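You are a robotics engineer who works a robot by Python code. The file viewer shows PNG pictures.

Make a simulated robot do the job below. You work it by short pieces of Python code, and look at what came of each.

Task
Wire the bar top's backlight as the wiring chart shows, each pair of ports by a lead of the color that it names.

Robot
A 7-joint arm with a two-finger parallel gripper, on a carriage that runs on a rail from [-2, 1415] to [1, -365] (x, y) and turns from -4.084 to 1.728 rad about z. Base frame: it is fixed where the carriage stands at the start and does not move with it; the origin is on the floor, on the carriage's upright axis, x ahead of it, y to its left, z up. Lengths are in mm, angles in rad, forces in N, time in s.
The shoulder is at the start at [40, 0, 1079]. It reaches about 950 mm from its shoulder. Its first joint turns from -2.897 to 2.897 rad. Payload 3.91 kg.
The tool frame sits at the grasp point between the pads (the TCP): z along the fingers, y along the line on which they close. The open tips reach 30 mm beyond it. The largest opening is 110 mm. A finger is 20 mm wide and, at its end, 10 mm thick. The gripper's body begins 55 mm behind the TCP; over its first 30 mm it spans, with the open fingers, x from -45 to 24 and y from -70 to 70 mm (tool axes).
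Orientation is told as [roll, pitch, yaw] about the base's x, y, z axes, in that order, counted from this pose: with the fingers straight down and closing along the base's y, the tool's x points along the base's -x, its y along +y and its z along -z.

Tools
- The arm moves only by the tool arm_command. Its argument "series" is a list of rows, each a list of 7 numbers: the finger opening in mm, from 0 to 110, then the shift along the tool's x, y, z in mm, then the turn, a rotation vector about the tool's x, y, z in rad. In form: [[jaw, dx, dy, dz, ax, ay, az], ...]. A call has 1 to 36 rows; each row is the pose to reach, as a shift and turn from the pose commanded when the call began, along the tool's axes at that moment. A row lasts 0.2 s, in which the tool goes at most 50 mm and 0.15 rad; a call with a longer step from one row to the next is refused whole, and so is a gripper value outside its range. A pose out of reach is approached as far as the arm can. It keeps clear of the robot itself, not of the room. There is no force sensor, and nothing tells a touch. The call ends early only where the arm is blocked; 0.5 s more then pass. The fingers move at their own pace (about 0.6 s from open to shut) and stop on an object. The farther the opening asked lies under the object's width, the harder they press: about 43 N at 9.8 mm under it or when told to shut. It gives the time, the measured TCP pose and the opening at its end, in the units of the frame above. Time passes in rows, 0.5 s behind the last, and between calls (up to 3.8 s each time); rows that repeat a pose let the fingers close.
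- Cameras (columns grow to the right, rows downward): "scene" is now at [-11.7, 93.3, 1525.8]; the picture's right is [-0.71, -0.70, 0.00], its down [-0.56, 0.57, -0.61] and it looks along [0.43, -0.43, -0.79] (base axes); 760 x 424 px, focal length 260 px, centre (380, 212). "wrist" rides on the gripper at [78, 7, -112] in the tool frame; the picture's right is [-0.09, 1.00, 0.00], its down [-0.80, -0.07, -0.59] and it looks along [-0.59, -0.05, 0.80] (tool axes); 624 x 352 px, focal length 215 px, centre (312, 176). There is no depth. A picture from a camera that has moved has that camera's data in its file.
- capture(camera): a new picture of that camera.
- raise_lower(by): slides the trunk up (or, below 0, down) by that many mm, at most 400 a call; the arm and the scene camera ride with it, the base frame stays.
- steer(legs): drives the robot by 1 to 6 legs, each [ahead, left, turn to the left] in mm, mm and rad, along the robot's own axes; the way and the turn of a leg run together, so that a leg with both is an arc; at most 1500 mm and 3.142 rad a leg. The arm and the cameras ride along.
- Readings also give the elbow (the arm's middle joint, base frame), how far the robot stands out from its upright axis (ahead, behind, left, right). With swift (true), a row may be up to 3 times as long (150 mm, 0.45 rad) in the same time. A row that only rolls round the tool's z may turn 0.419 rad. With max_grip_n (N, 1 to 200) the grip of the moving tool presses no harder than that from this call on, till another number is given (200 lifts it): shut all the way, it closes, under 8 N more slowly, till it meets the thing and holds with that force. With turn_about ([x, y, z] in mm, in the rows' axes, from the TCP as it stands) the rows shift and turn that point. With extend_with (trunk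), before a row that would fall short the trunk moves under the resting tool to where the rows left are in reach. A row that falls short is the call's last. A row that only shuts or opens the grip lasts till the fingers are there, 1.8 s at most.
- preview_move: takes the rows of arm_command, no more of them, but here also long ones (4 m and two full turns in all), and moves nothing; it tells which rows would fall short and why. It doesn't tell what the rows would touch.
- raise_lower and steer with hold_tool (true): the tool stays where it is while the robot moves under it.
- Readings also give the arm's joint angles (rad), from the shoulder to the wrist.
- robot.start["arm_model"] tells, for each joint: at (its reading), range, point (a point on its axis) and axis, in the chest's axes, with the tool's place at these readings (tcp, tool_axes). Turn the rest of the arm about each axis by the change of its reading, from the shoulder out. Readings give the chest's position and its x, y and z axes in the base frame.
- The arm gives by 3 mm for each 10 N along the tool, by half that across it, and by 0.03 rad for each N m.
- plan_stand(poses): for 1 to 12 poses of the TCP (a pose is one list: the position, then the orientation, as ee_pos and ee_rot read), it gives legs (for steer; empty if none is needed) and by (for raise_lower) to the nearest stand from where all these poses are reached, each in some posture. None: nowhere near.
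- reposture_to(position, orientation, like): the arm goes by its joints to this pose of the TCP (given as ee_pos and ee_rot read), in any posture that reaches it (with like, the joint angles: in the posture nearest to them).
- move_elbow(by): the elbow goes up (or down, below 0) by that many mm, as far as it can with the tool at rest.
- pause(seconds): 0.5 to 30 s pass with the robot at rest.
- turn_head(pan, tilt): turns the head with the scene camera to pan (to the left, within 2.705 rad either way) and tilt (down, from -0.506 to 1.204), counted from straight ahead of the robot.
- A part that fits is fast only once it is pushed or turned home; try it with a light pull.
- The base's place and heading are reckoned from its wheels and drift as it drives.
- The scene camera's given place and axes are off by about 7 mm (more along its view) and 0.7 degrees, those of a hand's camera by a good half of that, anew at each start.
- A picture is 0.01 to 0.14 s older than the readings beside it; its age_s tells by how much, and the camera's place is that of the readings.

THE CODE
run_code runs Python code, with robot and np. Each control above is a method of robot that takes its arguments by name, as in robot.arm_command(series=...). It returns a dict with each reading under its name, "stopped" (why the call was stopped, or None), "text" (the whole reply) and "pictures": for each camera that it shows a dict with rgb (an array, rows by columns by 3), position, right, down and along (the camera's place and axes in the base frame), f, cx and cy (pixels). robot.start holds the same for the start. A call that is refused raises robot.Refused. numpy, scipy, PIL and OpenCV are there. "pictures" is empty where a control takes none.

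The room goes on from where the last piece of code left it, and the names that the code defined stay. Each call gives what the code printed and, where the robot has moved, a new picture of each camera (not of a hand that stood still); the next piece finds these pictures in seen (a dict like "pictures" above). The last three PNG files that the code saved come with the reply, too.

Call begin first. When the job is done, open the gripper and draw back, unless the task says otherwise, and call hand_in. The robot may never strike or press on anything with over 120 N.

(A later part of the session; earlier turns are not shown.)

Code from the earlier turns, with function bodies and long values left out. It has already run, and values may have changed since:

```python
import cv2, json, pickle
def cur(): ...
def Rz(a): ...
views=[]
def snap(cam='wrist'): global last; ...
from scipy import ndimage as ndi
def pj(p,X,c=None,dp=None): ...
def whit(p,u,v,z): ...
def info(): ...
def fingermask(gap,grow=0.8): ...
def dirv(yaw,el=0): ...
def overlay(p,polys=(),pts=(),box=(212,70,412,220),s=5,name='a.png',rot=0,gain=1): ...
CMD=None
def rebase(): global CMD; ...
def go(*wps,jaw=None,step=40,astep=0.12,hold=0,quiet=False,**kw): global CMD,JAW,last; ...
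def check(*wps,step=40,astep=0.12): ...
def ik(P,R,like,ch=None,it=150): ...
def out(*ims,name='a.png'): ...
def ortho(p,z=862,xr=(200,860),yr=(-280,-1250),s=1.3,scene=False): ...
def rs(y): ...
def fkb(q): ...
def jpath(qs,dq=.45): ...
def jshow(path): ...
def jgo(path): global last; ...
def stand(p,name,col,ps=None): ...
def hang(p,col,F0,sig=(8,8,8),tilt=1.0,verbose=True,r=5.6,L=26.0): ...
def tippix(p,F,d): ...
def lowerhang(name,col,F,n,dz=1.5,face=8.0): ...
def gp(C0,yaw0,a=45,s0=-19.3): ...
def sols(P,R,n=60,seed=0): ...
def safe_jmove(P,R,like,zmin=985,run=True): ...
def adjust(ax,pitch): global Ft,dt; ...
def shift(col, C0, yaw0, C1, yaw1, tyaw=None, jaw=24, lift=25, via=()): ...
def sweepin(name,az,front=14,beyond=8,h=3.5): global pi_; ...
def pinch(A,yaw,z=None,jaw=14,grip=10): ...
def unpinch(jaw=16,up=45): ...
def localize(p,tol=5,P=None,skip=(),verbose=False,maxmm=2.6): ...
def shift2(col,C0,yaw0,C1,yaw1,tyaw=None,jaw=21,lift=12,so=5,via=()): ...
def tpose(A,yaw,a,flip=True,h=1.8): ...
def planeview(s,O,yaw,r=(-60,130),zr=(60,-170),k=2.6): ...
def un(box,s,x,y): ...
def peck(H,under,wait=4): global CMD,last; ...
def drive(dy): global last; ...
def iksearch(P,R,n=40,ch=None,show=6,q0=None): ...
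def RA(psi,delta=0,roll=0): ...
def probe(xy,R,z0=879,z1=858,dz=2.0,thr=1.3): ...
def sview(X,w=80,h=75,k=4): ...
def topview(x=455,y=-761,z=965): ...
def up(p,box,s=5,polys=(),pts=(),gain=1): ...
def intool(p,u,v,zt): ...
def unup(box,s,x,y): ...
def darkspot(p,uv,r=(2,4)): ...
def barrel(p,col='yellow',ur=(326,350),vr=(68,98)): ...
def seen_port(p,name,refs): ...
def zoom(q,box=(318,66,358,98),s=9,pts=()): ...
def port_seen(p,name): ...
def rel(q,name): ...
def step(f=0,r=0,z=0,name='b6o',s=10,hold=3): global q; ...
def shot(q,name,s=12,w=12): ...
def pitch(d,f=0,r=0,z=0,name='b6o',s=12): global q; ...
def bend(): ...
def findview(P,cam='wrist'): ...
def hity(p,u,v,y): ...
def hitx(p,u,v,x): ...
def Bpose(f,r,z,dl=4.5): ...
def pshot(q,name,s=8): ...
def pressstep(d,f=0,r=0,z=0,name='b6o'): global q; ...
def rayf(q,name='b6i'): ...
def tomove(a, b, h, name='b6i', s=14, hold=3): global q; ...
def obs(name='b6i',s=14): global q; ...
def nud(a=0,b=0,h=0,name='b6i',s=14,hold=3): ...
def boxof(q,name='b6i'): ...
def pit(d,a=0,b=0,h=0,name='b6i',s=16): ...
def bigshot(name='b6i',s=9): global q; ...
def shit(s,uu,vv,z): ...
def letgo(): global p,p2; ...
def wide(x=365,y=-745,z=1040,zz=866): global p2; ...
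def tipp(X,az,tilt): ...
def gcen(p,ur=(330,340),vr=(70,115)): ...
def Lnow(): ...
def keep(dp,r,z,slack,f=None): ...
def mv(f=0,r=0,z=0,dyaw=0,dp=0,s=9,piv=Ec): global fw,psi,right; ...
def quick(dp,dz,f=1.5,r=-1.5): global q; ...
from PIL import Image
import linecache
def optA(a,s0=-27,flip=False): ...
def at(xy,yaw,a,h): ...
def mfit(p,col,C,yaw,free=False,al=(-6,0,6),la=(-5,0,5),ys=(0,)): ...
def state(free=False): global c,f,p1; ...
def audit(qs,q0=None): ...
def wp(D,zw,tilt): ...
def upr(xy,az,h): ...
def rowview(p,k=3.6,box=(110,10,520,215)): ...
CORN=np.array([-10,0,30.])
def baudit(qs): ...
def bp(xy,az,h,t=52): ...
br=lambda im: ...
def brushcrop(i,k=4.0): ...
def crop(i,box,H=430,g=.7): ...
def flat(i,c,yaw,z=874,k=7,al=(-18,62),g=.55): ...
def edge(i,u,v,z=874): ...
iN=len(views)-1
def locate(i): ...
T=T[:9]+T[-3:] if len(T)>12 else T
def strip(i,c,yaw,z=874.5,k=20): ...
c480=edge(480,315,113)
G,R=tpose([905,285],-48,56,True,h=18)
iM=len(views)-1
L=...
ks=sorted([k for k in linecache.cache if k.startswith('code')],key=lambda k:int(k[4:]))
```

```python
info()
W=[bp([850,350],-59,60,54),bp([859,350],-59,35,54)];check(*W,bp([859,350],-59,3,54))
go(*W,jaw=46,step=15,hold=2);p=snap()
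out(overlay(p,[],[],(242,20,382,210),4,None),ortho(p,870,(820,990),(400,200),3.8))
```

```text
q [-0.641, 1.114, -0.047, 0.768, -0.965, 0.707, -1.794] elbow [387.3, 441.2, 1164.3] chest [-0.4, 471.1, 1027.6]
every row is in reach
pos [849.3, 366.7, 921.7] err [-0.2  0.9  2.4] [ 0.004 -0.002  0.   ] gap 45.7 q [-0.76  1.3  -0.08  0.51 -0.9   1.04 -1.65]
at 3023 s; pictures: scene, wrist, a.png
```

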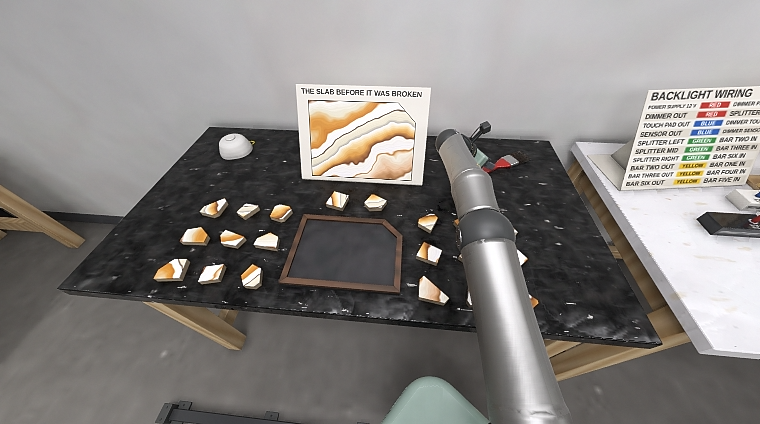

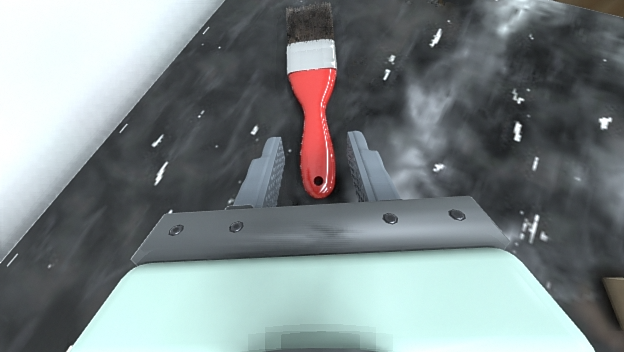

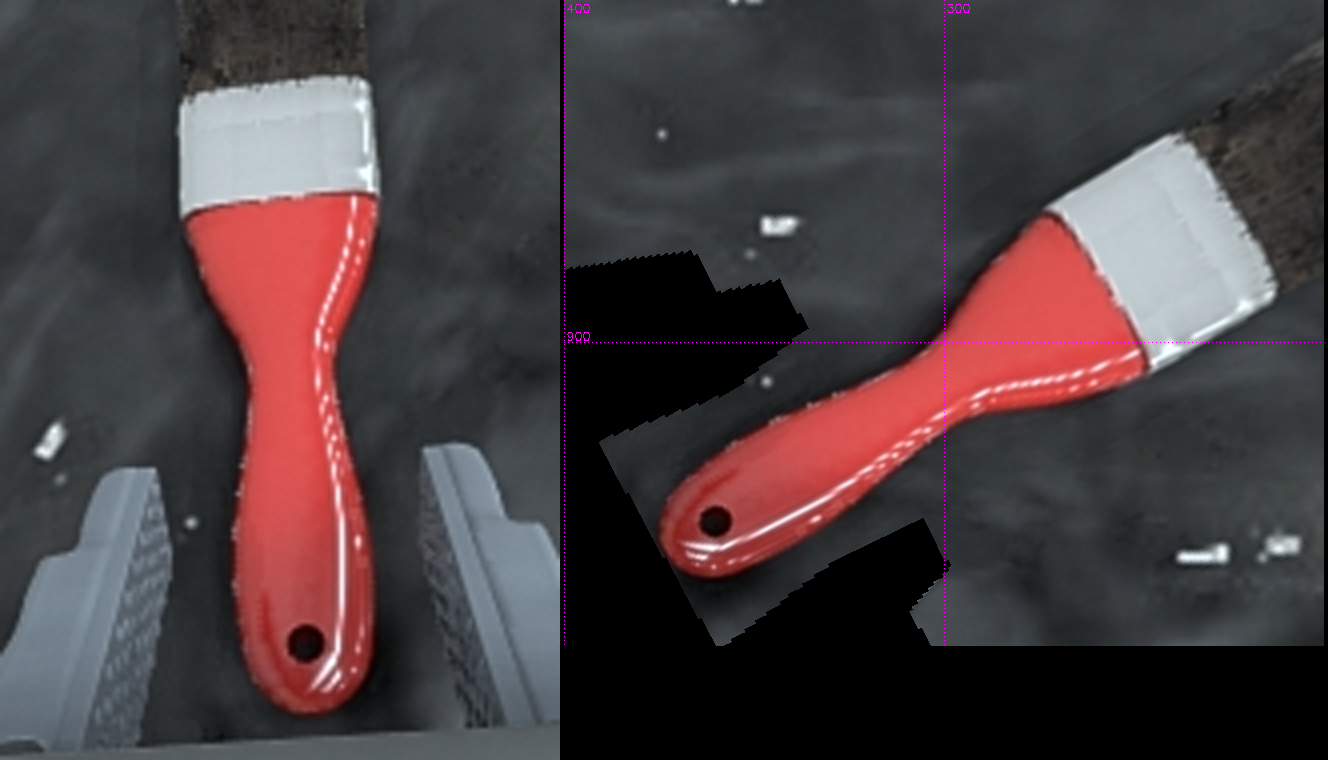

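```python
o=CMD[0]-cur()[0];G,R=bp([859,350.5],-59,3.0,54)
go((G+o+[0,0,12],R),(G+o,R),jaw=42,step=8,hold=1);go(CMD,jaw=0,hold=3,max_grip_n=200);pgb=snap();BD=R.T@dirv(-59)
go(bp([856,350],-59,40,54),bp([800,330],-57,110,54),bp([640,260],-50,130,54),step=16,astep=.06,hold=1)
last=robot.raise_lower(by=95,hold_tool=True);rebase()
h=last['robot x, y, heading'][2];last=robot.steer(legs=[[float(88*np.sin(h)),float(88*np.cos(h)),0.]],hold_tool=True);rebase();info();print(last['robot x, y, heading'],last['stopped'])
q_=np.array(last['joint angles'],float);qs=[]
for (P_,R_),lk in [(bp([560,200],-42,140,54),[-0.2,0.7,-0.3,1.8,-1.1,-0.05,-1.8]),(bp([450,180],-28,130,54),[0.0,0.65,-0.4,1.95,-1.1,-0.55,-2.05]),(bp([350,170],-12,110,54),[0.3,0.65,-0.3,2.1,-1.2,-0.95,-2.3]),(bp([290,170],0,70,54),[0.55,0.75,-0.2,2.15,-1.3,-1.2,-2.45])]:
    q_,e,el,w=ik(P_,R_,lk);qs.append(q_);print(q_.round(2),round(e,1),el.round(0),w.round(0))
baudit(qs)
```

```text
pos [848.5, 366.4, 884.9] err [-1.3  1.1  0.1] [ 0.002 -0.002  0.001] gap 42.3 q [-0.76  1.35 -0.09  0.51 -0.91  1.01 -1.6 ]
pos [849.0, 366.9, 884.8] err [-0.8  1.6 -0. ] [-0.001 -0.003  0.004] gap 30.0 q [-0.76  1.35 -0.09  0.5  -0.91  1.01 -1.61]
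pos [628.1, 276.0, 1014.4] err [-0.1  1.9  0.1] [ 0.004  0.002 -0.006] gap 29.5 q [-0.83  0.48 -0.34  1.85 -1.35  0.49 -1.19]
q [-0.682, 0.691, -0.382, 1.841, -1.963, 0.337, -0.585] elbow [300.3, 531.5, 1393.6] chest [-0.9, 558.7, 1122.2]
[-1.3, 559.7, -0.656] None
[-0.9   0.76 -0.93  2.06 -0.48 -0.42 -2.11] 0.0 [ 309.  572. 1382.] [ 423.  323. 1145.]
[-0.33  0.5  -0.55  2.3  -0.67 -0.7  -2.58] 0.0 [ 224.  449. 1441.] [ 287.  267. 1135.]
[ 0.21  0.49 -0.34  2.35 -1.2  -0.93 -2.7 ] 0.0 [ 158.  366. 1440.] [ 170.  208. 1115.]
[ 0.47  0.62 -0.28  2.29 -1.5  -1.06 -2.82] 0.0 [ 131.  304. 1410.] [ 106.  170. 1075.]
[578. 250. 947.] tip [706.  96. 903.] roll 4
[559. 240. 948.] tip [699.  97. 901.] roll 0
[560. 200. 999.] tip [712.  63. 999.] roll 0
[517. 183. 982.] tip [678.  57. 973.] roll 0
[480. 178. 979.] tip [651.  66. 970.] roll 0
[450. 180. 989.] tip [631.  84. 989.] roll 0
[418. 169. 979.] tip [607.  90. 977.] roll 1
[384. 166. 972.] tip [579. 105. 969.] roll 1
[350. 170. 969.] tip [551. 127. 969.] roll 0
[331. 168. 955.] tip [534. 139. 953.] roll 0
[311. 168. 941.] tip [516. 154. 939.] roll 0
[290. 170. 929.] tip [495. 170. 929.] roll 0
at 3035 s; pictures: scene, wrist
```

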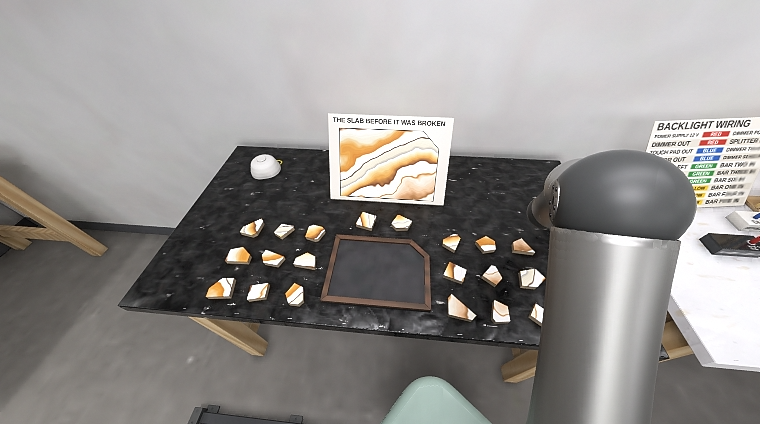

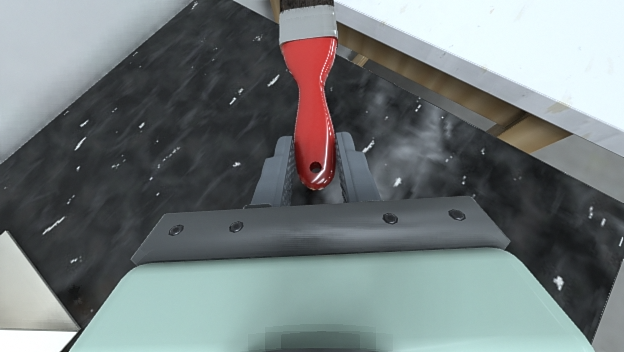

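```python
go(bp([635,258],-50,190,54),step=15,hold=1,quiet=True)
q_=np.array(last['joint angles'],float);qs=[]
for (P_,R_),lk in [(bp([580,215],-43,200,54),[-0.6,0.65,-0.6,1.95,-1.3,-0.1,-1.3]),(bp([520,190],-37,185,54),[-0.5,0.55,-0.65,2.1,-0.8,-0.45,-2.0]),(bp([450,180],-28,150,54),[-0.2,0.5,-0.5,2.25,-0.8,-0.65,-2.4]),(bp([350,170],-12,110,54),[0.3,0.5,-0.3,2.3,-1.25,-0.93,-2.6]),(bp([290,170],0,70,54),[0.55,0.62,-0.2,2.29,-1.5,-1.06,-2.75])]:
    q_,e,el,w=ik(P_,R_,lk);qs.append(q_);print(q_.round(2),round(e,1),el.round(0),w.round(0))
baudit(qs)
T=[];q0=np.array(last['joint angles'],float)
for q1 in qs:
    T+=[fkb(q0+(q1-q0)*s_) for s_ in np.linspace(0,1,8)];q0=q1
zmin=min((t[0]+t[1]@(CORN+BD*205))[2] for t in T);print(zmin)
if zmin>920:
    jgo(jpath(qs,.3));p=snap();out(overlay(p,[],[],(192,0,432,210),3.5,None),ortho(p,859,(250,560),(320,0),2.3))
```

```text
[-1.07  0.75 -1.12  2.   -0.91 -0.32 -1.62] 0.0 [ 292.  611. 1390.] [ 445.  341. 1205.]
[-0.78  0.53 -0.87  2.15 -0.63 -0.43 -2.24] 0.0 [ 247.  534. 1437.] [ 373.  301. 1190.]
[-0.32  0.44 -0.53  2.3  -0.71 -0.64 -2.56] 0.0 [ 203.  454. 1453.] [ 287.  267. 1155.]
[ 0.25  0.49 -0.29  2.35 -1.2  -0.91 -2.71] 0.0 [ 151.  363. 1441.] [ 170.  208. 1115.]
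[ 0.53  0.61 -0.21  2.29 -1.51 -1.03 -2.82] 0.0 [ 118.  301. 1412.] [ 106.  170. 1075.]
[ 600.  244. 1019.] tip [734.  90. 998.] roll 2
[ 583.  231. 1023.] tip [ 723.   82. 1000.] roll 1
[ 580.  215. 1059.] tip [ 730.   75. 1059.] roll 0
[ 558.  204. 1047.] tip [ 713.   70. 1043.] roll 0
[ 538.  196. 1042.] tip [ 698.   67. 1038.] roll 0
[ 520.  190. 1044.] tip [ 684.   67. 1044.] roll 0
[ 494.  183. 1025.] tip [ 664.   68. 1021.] roll 0
[ 471.  180. 1013.] tip [ 646.   74. 1009.] roll 0
[ 450.  180. 1009.] tip [ 631.   84. 1009.] roll 0
[417. 169. 992.] tip [606.  89. 989.] roll 1
[383. 165. 978.] tip [579. 104. 974.] roll 1
[350. 170. 969.] tip [551. 127. 969.] roll 0
[331. 168. 954.] tip [534. 139. 953.] roll 0
[311. 168. 941.] tip [515. 154. 939.] roll 0
[290. 170. 929.] tip [495. 170. 929.] roll 0
928.5500003388667
q [0.532, 0.614, -0.202, 2.285, -1.518, -1.021, -2.822] elbow [117.4, 302.0, 1411.7] chest [-1.3, 558.7, 1121.7]
at 3049 s; pictures: scene, wrist, a.png
```

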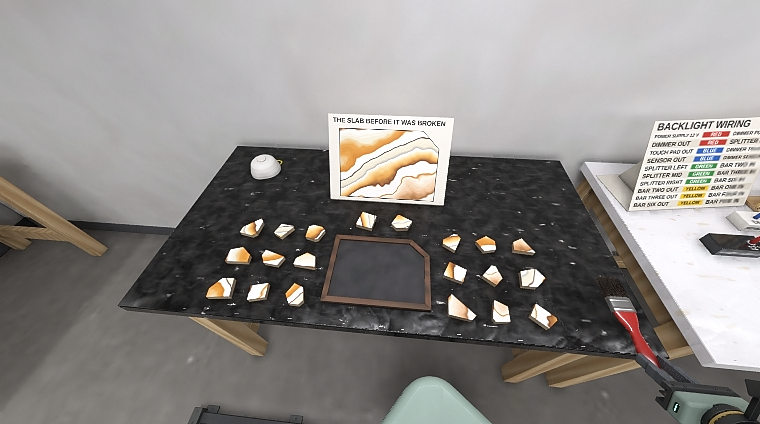

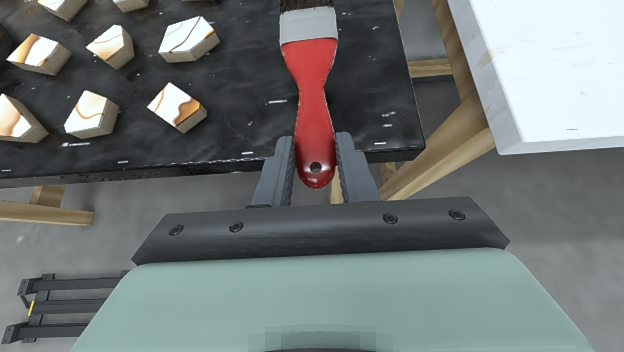

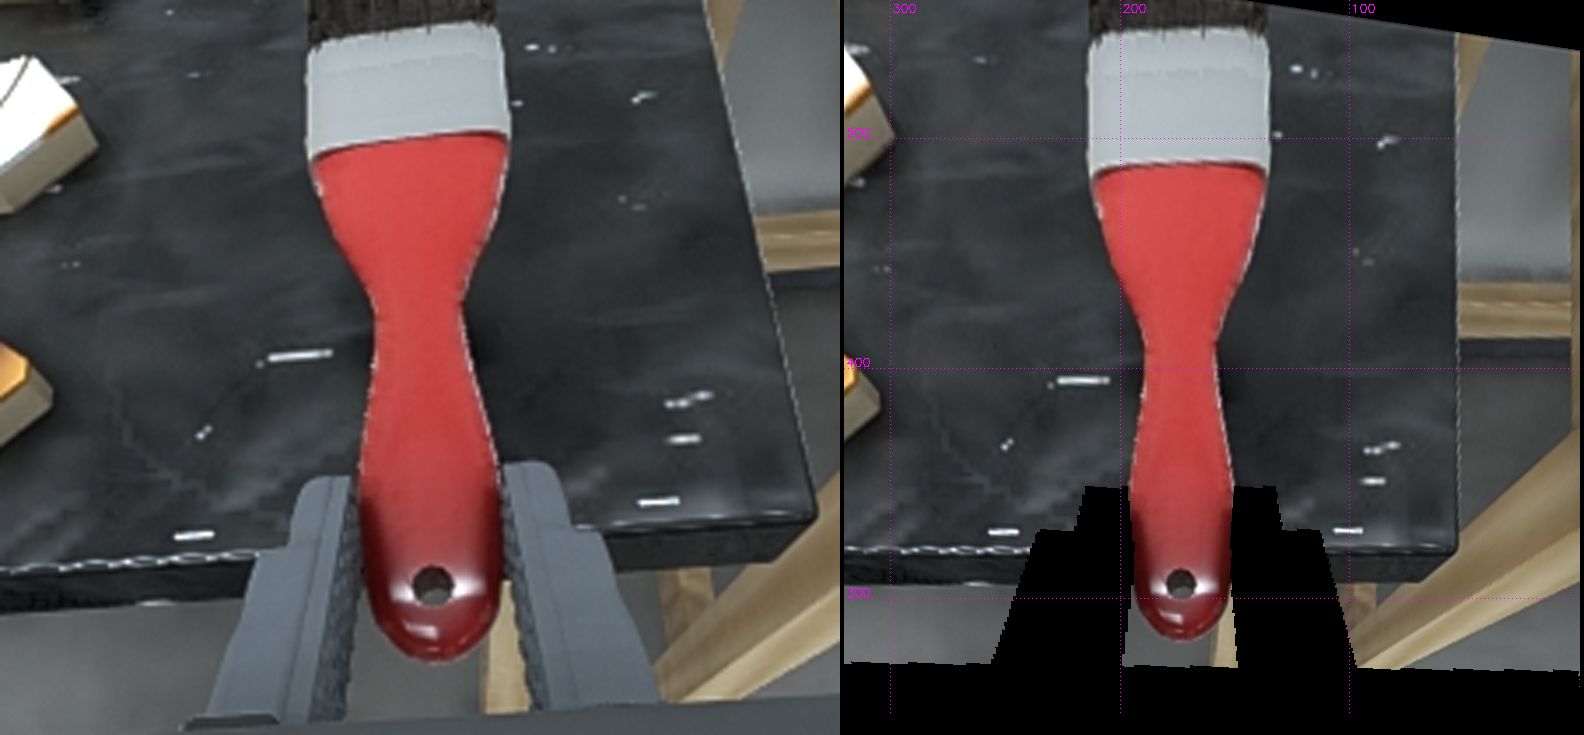

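```python
W=[bp([277,170],0,40,55),bp([277,170],0,10,55)];check(*W);go(*W,step=10,astep=.05,hold=2)
o=CMD[0]-cur()[0];G,R=bp([277,170],0,2.8,55);go((G+o,R),step=3,hold=3);p1=snap()
go(CMD,jaw=34,hold=2,quiet=True);p2_=snap();go(CMD,jaw=60,hold=1,quiet=True)
go((CMD[0]+[0,0,60],CMD[1]),step=12,hold=2);p=snap()
out(overlay(p1,[],[],(262,0,372,210),3.2,None),overlay(p2_,[],[],(262,0,372,210),3.2,None),ortho(p,868,(230,500),(260,80),2.5))
```

```text
every row is in reach
pos [258.2, 170.2, 894.2] err [0.  0.2 0.3] [-0.005 -0.004 -0.004] gap 29.4 q [ 0.58  0.79 -0.19  2.26 -1.43 -1.08 -3.  ]
pos [258.4, 168.4, 886.2] err [ 0.3 -1.4 -0.3] [-0.003 -0.001 -0.003] gap 29.4 q [ 0.56  0.82 -0.21  2.25 -1.42 -1.09 -3.01]
pos [258.2, 168.1, 948.3] err [ 0.1 -1.7  1.8] [-0.005 -0.001 -0.004] gap 59.7 q [ 0.55  0.64 -0.23  2.29 -1.51 -1.07 -2.87]
at 3056 s; pictures: scene, wrist, a.png
```

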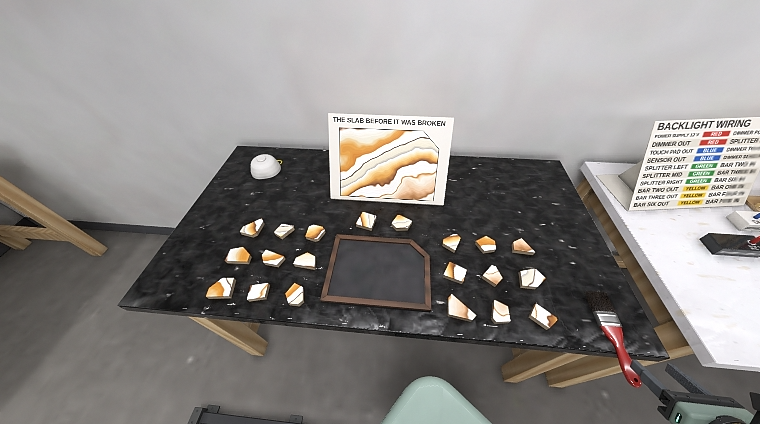

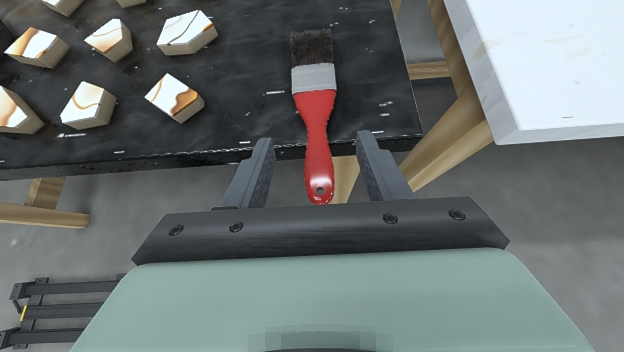

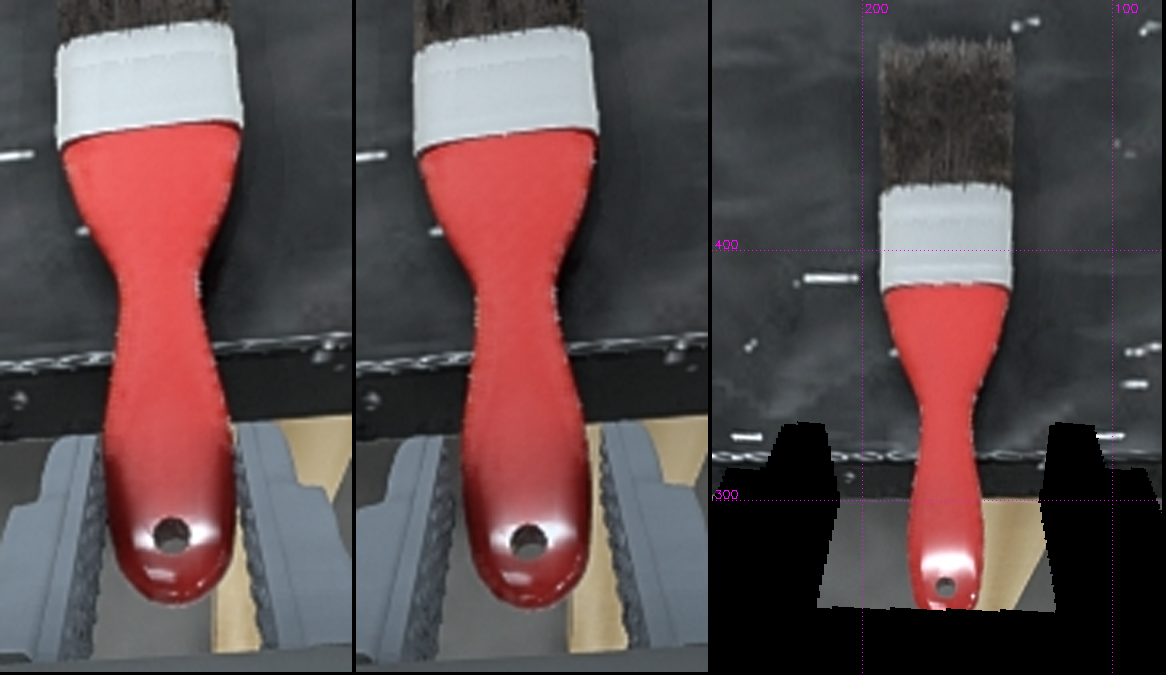

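```python
RAc=RA(0);Tg=np.array([311,166.5,867.4])-RAc[:,2]*30
pre=Tg+[-60,-60,140]
go((CMD[0]+[-20,-30,70],CMD[1]),step=20,hold=1,quiet=True)
S=iksearch(pre,RAc,n=10,show=2,q0=np.array([1.1,1.0,0.3,2.1,-1.6,-1.1,-1.7]))
safe_jmove(pre,RAc,S[0],zmin=985)
B=Tg-RAc[:,2]*85
wps=[(B+[0,-30,90],RAc),(B,RAc)];check(*wps);go(*wps,jaw=56,step=20,hold=2);info()
p=snap();out(overlay(p,[],[pj(p,[254,166.5,867.5]),pj(p,[482,166.5,866]),pj(p,[320,166.5,860])],(212,40,412,230),4,None,90))
```

```text
[ 1.44  0.95  0.58  2.07 -1.85 -1.17 -1.27] margin 0.5 elbow [-116.  241. 1316.] wrist [  16.  107. 1007.]
[1.06 0.84 0.12 2.07 1.49 1.49 1.81] margin 0.5 elbow [  -8.  229. 1347.] wrist [  16.  107. 1007.]
to [ 1.44  0.95  0.58  2.07 -1.85 -1.17 -1.27] ik err 0.0 hand box [221. 107. 981.] [ 243.  175. 1014.]
q [1.419, 0.934, 0.548, 2.072, -1.829, -1.187, -1.272] elbow [-107.7, 240.9, 1322.6] chest [-0.4, 559.3, 1122.0]
every row is in reach
pos [196.4, 167.5, 867.0] err [ 0.4  1.  -0.4] [ 0.002 -0.007 -0.002] gap 55.7 q [ 1.43  1.27  0.4   2.05 -1.93 -1.17 -1.57]
q [1.433, 1.267, 0.401, 2.051, -1.929, -1.169, -1.571] elbow [-138.5, 202.4, 1202.8] chest [-1.0, 559.4, 1121.2]
at 3065 s; pictures: scene, wrist, a.png
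```

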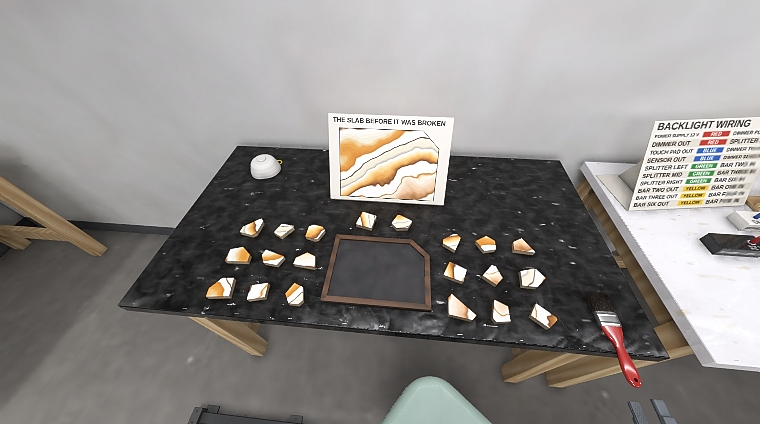

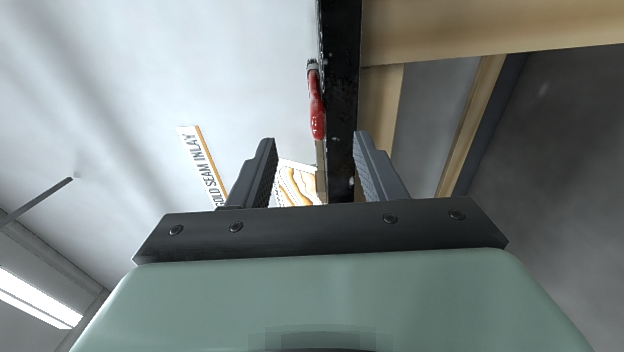

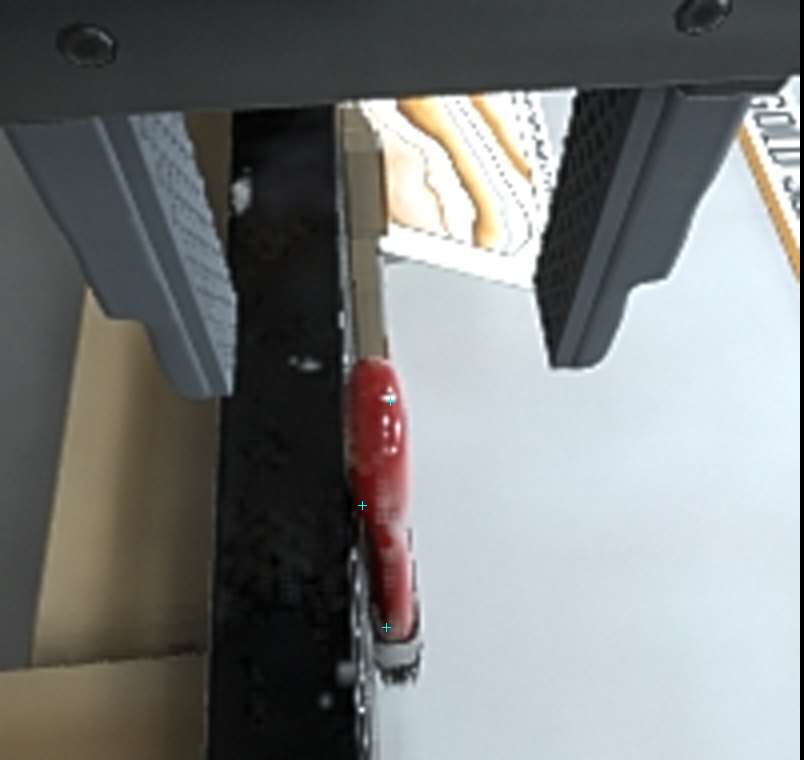

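```python
Tg[2]=866.2;o=CMD[0]-cur()[0]
go((Tg+o-RAc[:,2]*40,RAc),(Tg+o,RAc),jaw=56,step=12,hold=2);p1=snap()
go(CMD,jaw=0,hold=8,max_grip_n=6);go(CMD,jaw=0,hold=4,max_grip_n=200);p2_=snap()
go((CMD[0]+[0,0,20],RAc),(CMD[0]+[0,0,45],RAc),step=6,hold=3);p3=snap()
Image.fromarray(np.vstack([up(q_,(280,40,340,215),5,gain=1.2) for q_ in (p1,p2_,p3)])).save('a.png')
```

```text
pos [281.3, 165.8, 867.4] err [0.7 0.3 0.8] [ 0.002 -0.007 -0.002] gap 55.7 q [ 1.32  1.33  0.52  2.04 -1.77 -1.05 -1.64]
pos [281.2, 165.7, 867.2] err [0.6 0.2 0.6] [ 0.003 -0.006  0.   ] gap 14.6 q [ 1.32  1.33  0.52  2.04 -1.77 -1.04 -1.64]
pos [281.2, 165.7, 867.3] err [0.6 0.2 0.7] [ 0.003 -0.006  0.   ] gap 13.7 q [ 1.32  1.33  0.52  2.04 -1.77 -1.04 -1.64]
pos [280.9, 165.6, 910.8] err [ 0.3  0.1 -0.8] [ 0.002 -0.002 -0.001] gap 13.6 q [ 1.34  1.22  0.56  2.12 -1.73 -1.04 -1.61]
at 3076 s; pictures: scene, wrist, a.png
```

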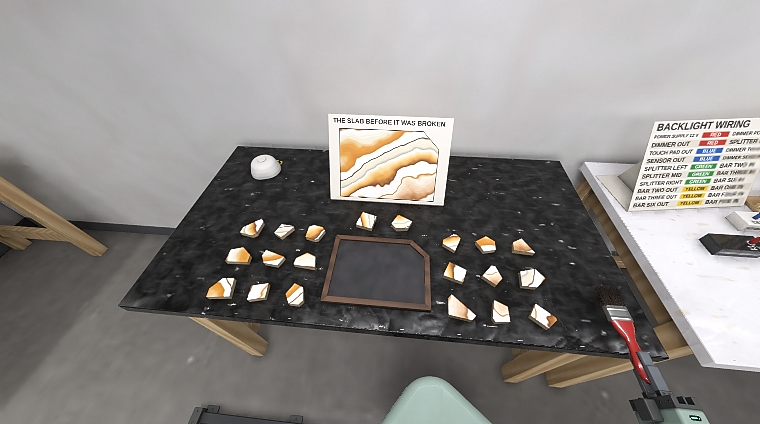

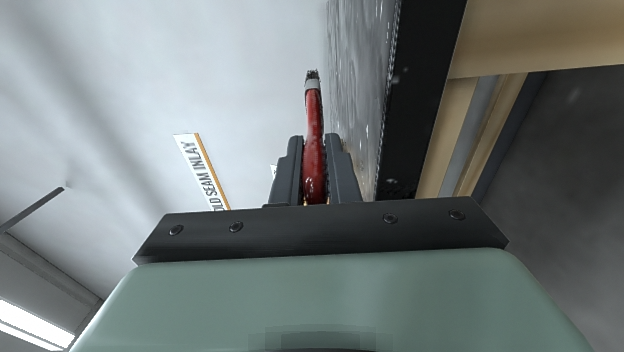

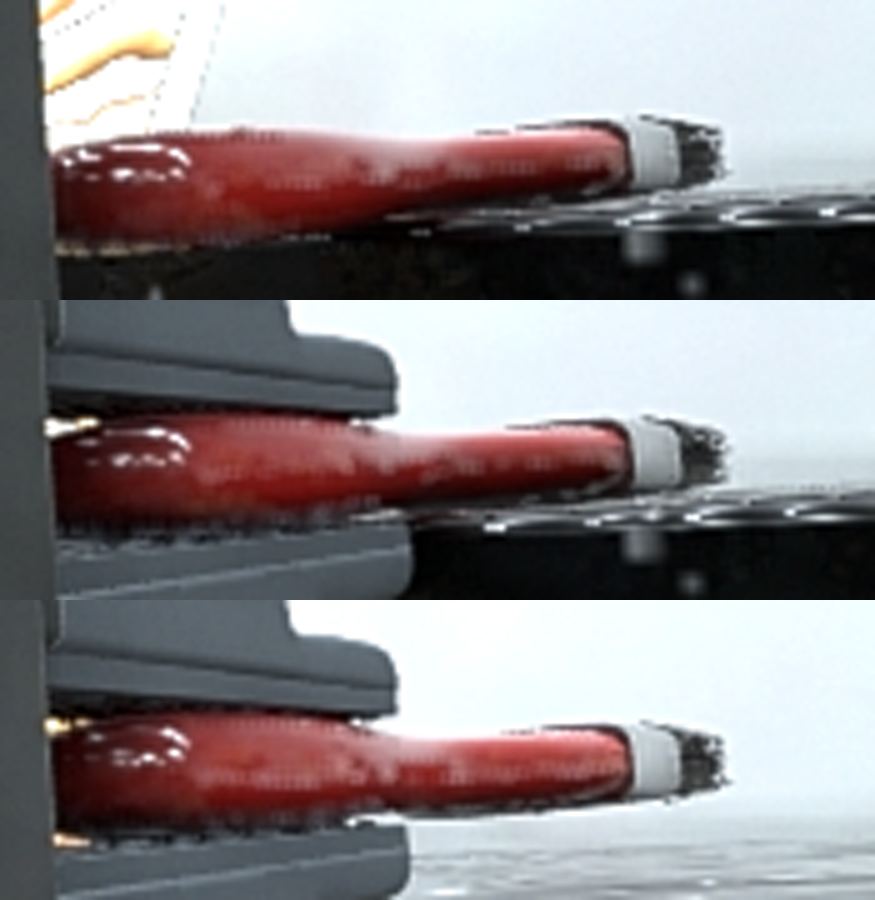

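```python
P=CMD[0]+[0,0,8]
wps=[(P,RAc)]+[(P,RAc@Rz(a_)) for a_ in (45,90,135,180)];check(*wps)
go(*wps,step=10,astep=.14,hold=3);p3=snap();info()
Image.fromarray(np.ascontiguousarray(up(p3,(270,30,400,215),5,gain=1.2)[::-1,::-1])).save('a.png');out(sview([380,166,890],50,50,7),name='b.png')
```

```text
every row is in reach
pos [281.2, 164.7, 920.2] err [ 0.6 -0.8  0.6] [ 0.002 -0.007  0.008] gap 13.6 q [ 1.23  1.13  0.44  2.13 -1.66 -1.18  1.28]
pos [281.5, 164.9, 919.5] err [ 0.9 -0.6 -0.1] [-0.005 -0.004 -0.   ] gap 13.6 q [ 1.23  1.13  0.44  2.13 -1.66 -1.17  1.52]
q [1.225, 1.133, 0.44, 2.133, -1.656, -1.173, 1.522] elbow [-63.7, 188.9, 1253.5] chest [-0.4, 559.2, 1121.7]
at 3082 s; pictures: scene, wrist, a.png, b.png
```

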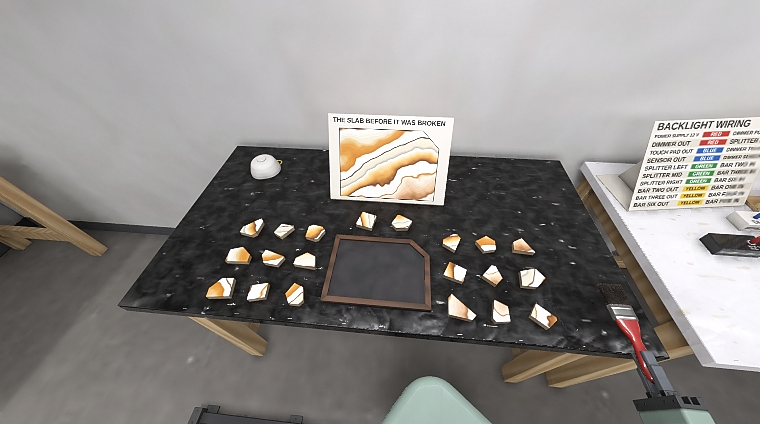

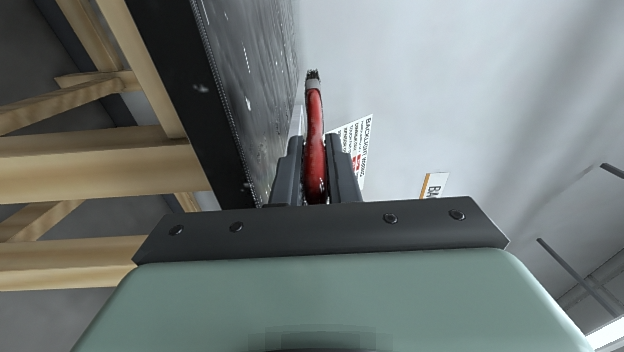

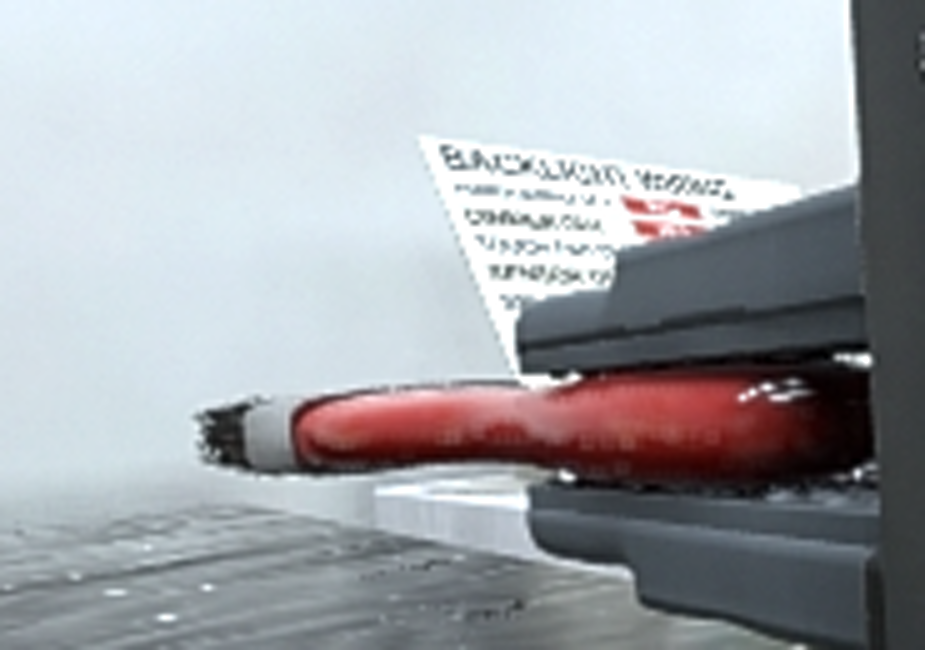

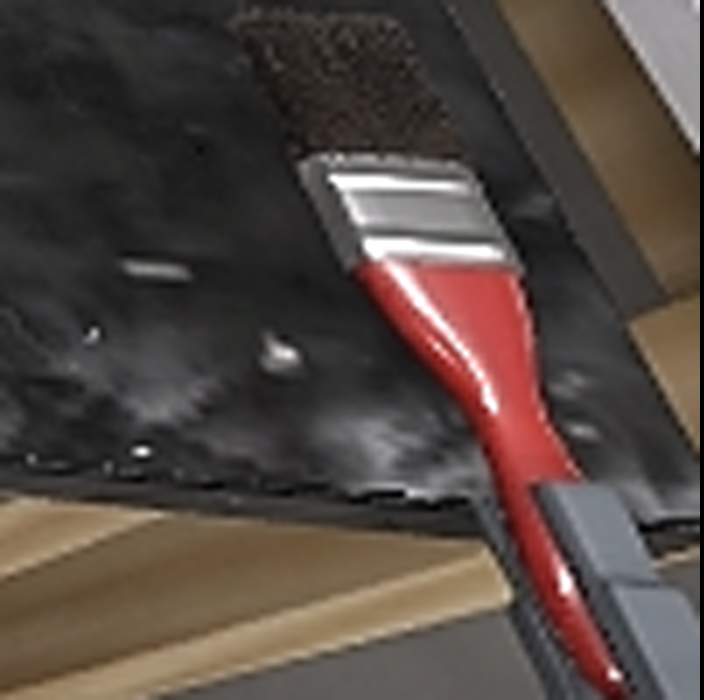

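```python
RB=RAc@Rz(180);Tg=np.array([311,166,867.3])-RB[:,2]*30
go((Tg+[0,0,12],RB),step=8,hold=2,quiet=True);o=CMD[0]-cur()[0]
go((Tg+o,RB),step=3,hold=3);p1=snap()
go(CMD,jaw=19,hold=3,quiet=True);p2_=snap();go(CMD,jaw=56,hold=2,quiet=True)
go((CMD[0]-RB[:,2]*90,RB),step=12,hold=2);p3=snap()
Image.fromarray(np.vstack([np.ascontiguousarray(up(q_,(285,40,345,215),5,gain=1.2)[::-1,::-1]) for q_ in (p1,p2_,p3)])).save('a.png')
```

```text
pos [282.6, 165.4, 867.4] err [0.4 0.2 1.4] [ 0.004 -0.012  0.002] gap 13.6 q [ 1.2   1.28  0.41  2.04 -1.69 -1.18  1.48]
pos [191.4, 166.9, 866.0] err [-0.8  1.7  0. ] [ 0.006 -0.004  0.001] gap 55.8 q [ 1.32  1.23  0.28  2.04 -1.86 -1.29  1.54]
at 3090 s; pictures: scene, wrist, a.png
```

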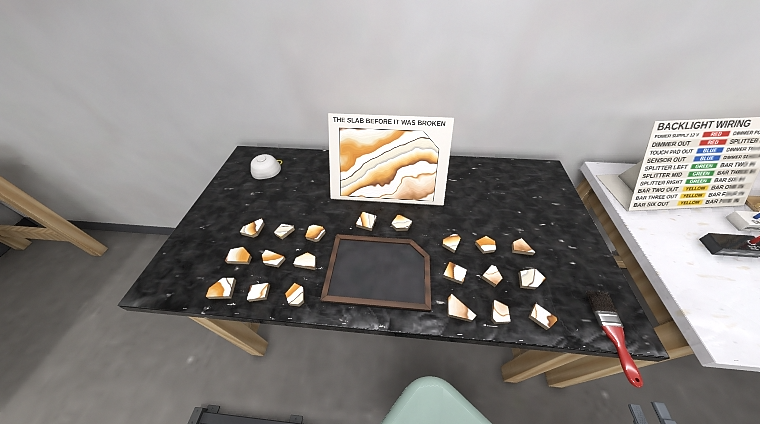

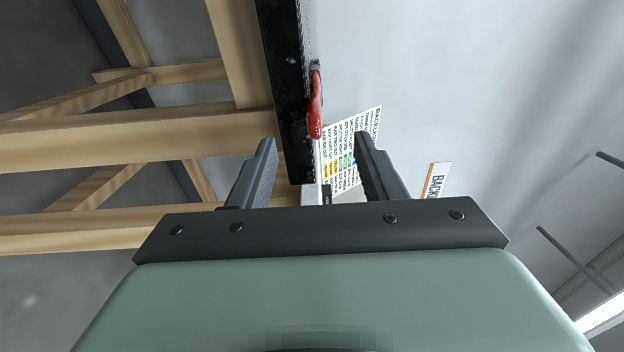

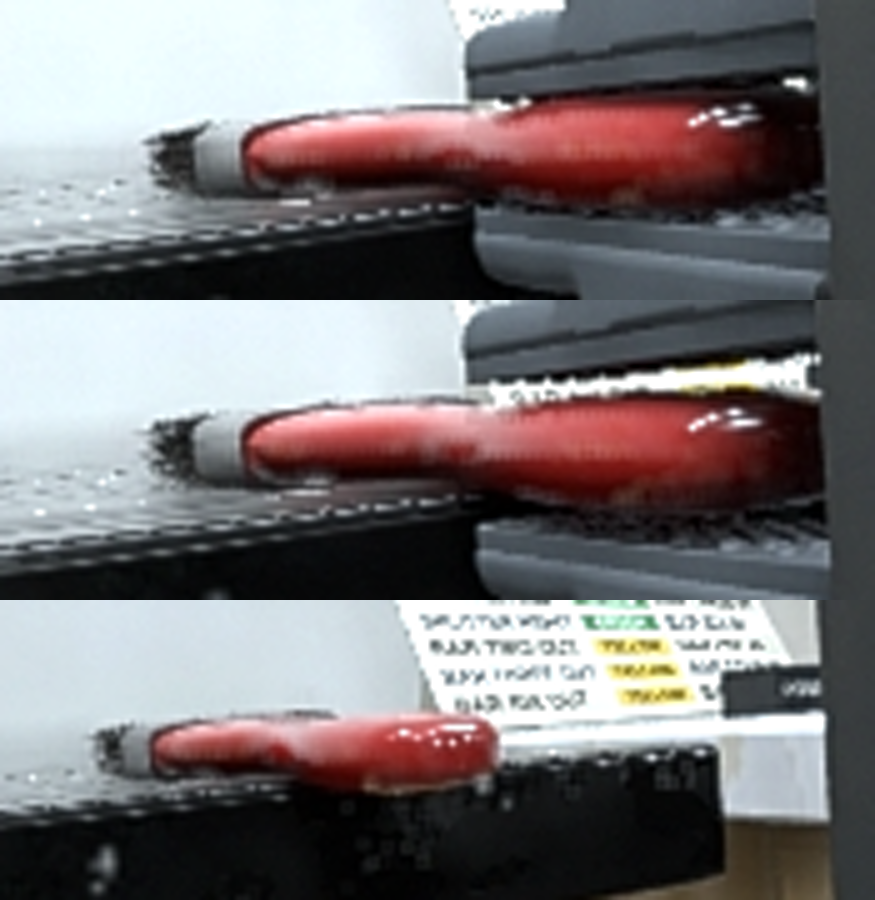

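```python
P=CMD[0]+[0,-30,110]
go((CMD[0]+[-5,-10,50],RB),(P,RB),*[(P,RB@Rz(-a_)) for a_ in (45,90,135,180)],step=20,astep=.145,hold=1)
G,R=bp([277,166],0,150,54)
safe_jmove(G,R,[0.6,0.55,-0.15,2.28,-1.6,-1.0,-2.6],zmin=965)
go(bp([400,166],0,60,45),jaw=100,step=20,hold=2);p=snap();iF=len(views)-1
c_=whit(p,315,100,874);print(c_)
out(ortho(p,872,(340,500),(230,100),4.5))
```

```text
pos [192.4, 134.3, 975.9] err [ 0.2 -0.9 -0.1] [ 0.001 -0.006  0.003] gap 55.8 q [ 1.59  1.06  0.62  2.11 -1.98 -1.09 -1.05]
pos [192.3, 134.2, 976.4] err [ 0.1 -1.   0.4] [ 0.004 -0.006  0.003] gap 55.8 q [ 1.61  1.08  0.65  2.11 -2.   -1.07 -1.3 ]
to [ 0.6   0.39 -0.18  2.29 -1.72 -1.01 -2.58] ik err 0.0 hand box [209. 116. 972.] [ 293.  166. 1034.]
q [0.604, 0.393, -0.164, 2.292, -1.719, -0.998, -2.576] elbow [78.9, 360.8, 1458.9] chest [-1.2, 559.6, 1122.4]
pos [384.9, 166.2, 946.3] err [-1.   0.2 -0.5] [-0.001 -0.006  0.009] gap 99.6 q [ 0.37  0.62 -0.04  2.13 -1.48 -0.69 -2.58]
[470.69368079 165.42881557 874.        ]
at 3104 s; pictures: scene, wrist, a.png
```

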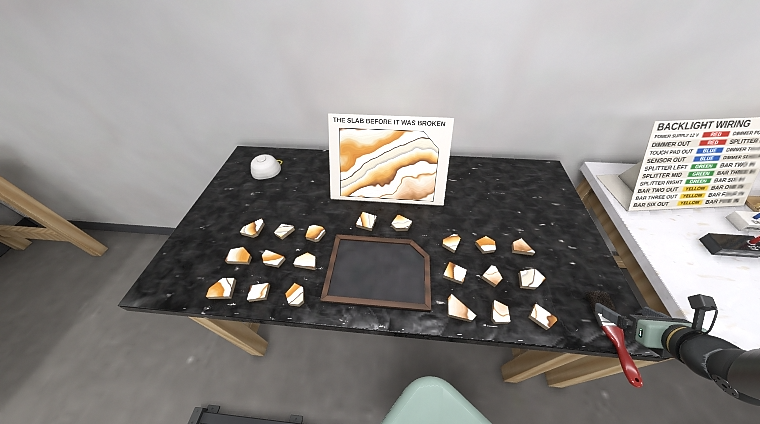

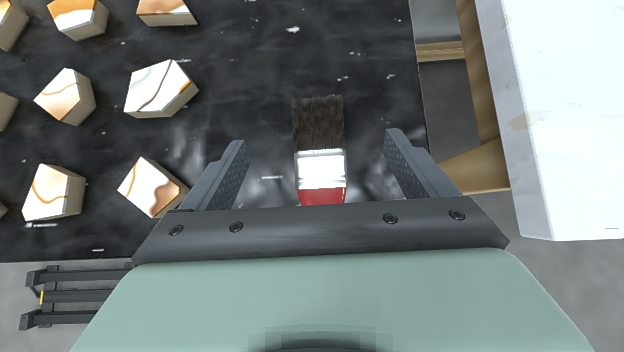

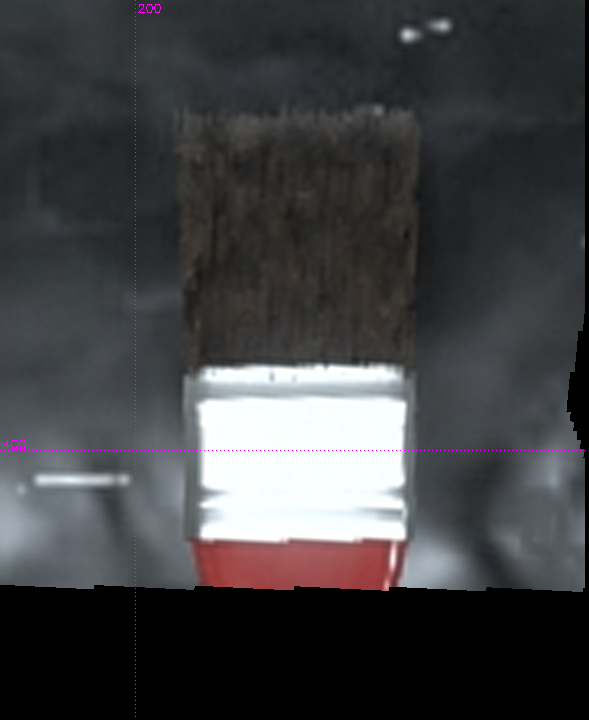

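```python
go(bp([320,165],0,70,54),bp([277,164],0,38,54),jaw=46,step=15,hold=2);p=snap()
out(overlay(p,[],[],(242,0,382,210),3.6,None),ortho(p,868,(230,500),(240,90),2.8))
```

```text
pos [258.0, 165.3, 921.5] err [-0.6  1.3 -0.8] [-0.001  0.002 -0.   ] gap 46.1 q [ 0.64  0.7  -0.13  2.26 -1.51 -1.   -2.91]
at 3106 s; pictures: scene, wrist, a.png
```

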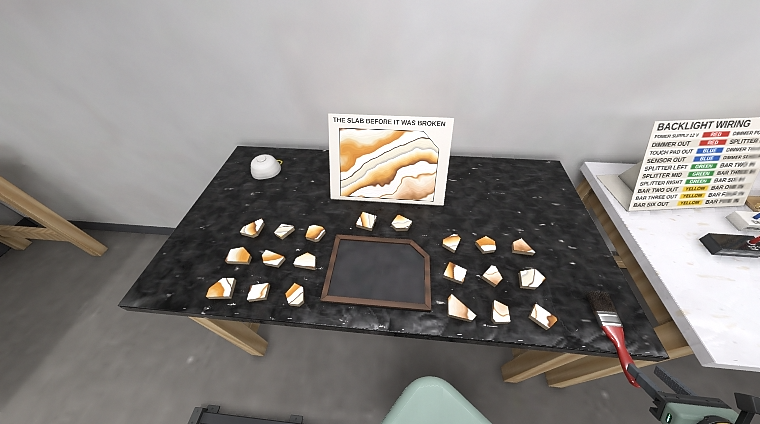

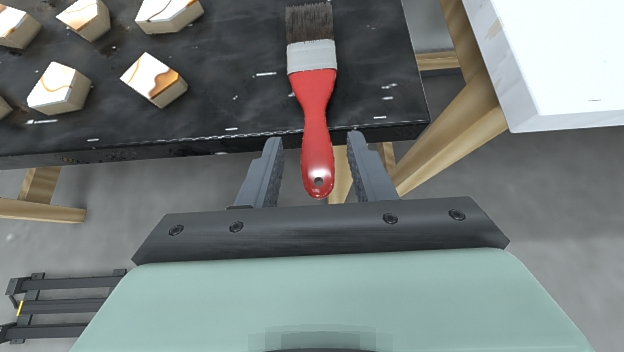

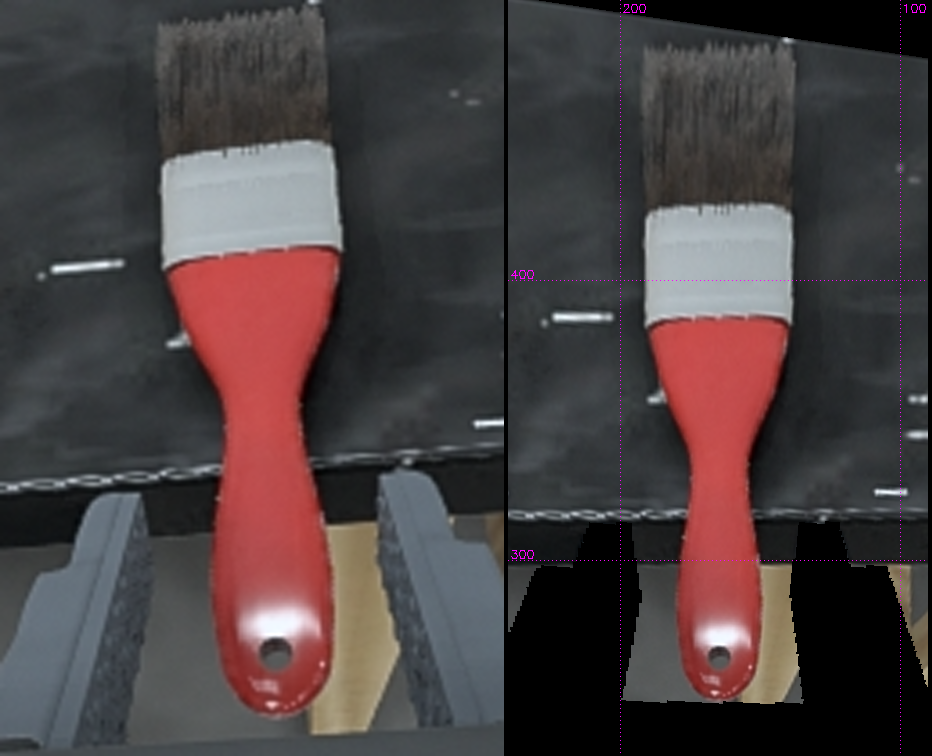

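```python
o=CMD[0]-cur()[0];G,R=bp([276.5,164.5],0,1.2,53)
check((G,R));go((G+o+[0,0,12],R),(G+o,R),jaw=42,step=8,hold=1)
go(CMD,jaw=0,hold=6,max_grip_n=8,quiet=True);go(CMD,jaw=0,hold=3,max_grip_n=200);p1=snap();BD=R.T@dirv(0)
go((CMD[0]+[0,0,20],R),step=6,hold=2);p2_=snap()
out(*[overlay(q_,[],[],(262,0,362,210),3.5,None) for q_ in (pgb,p1,p2_)])
```

```text
every row is in reach
pos [258.9, 162.7, 886.3] err [-0.3 -0.5 -0.3] [-0.002 -0.005 -0.001] gap 42.0 q [ 0.64  0.8  -0.12  2.23 -1.46 -1.   -2.99]
pos [258.9, 162.7, 886.2] err [-0.3 -0.5 -0.4] [-0.001 -0.005 -0.001] gap 29.7 q [ 0.64  0.8  -0.12  2.23 -1.46 -1.   -2.99]
pos [258.7, 162.5, 905.7] err [-0.5 -0.7 -0.9] [-0.002 -0.006  0.001] gap 29.7 q [ 0.63  0.74 -0.13  2.25 -1.49 -0.99 -2.94]
at 3112 s; pictures: scene, wrist, a.png
```

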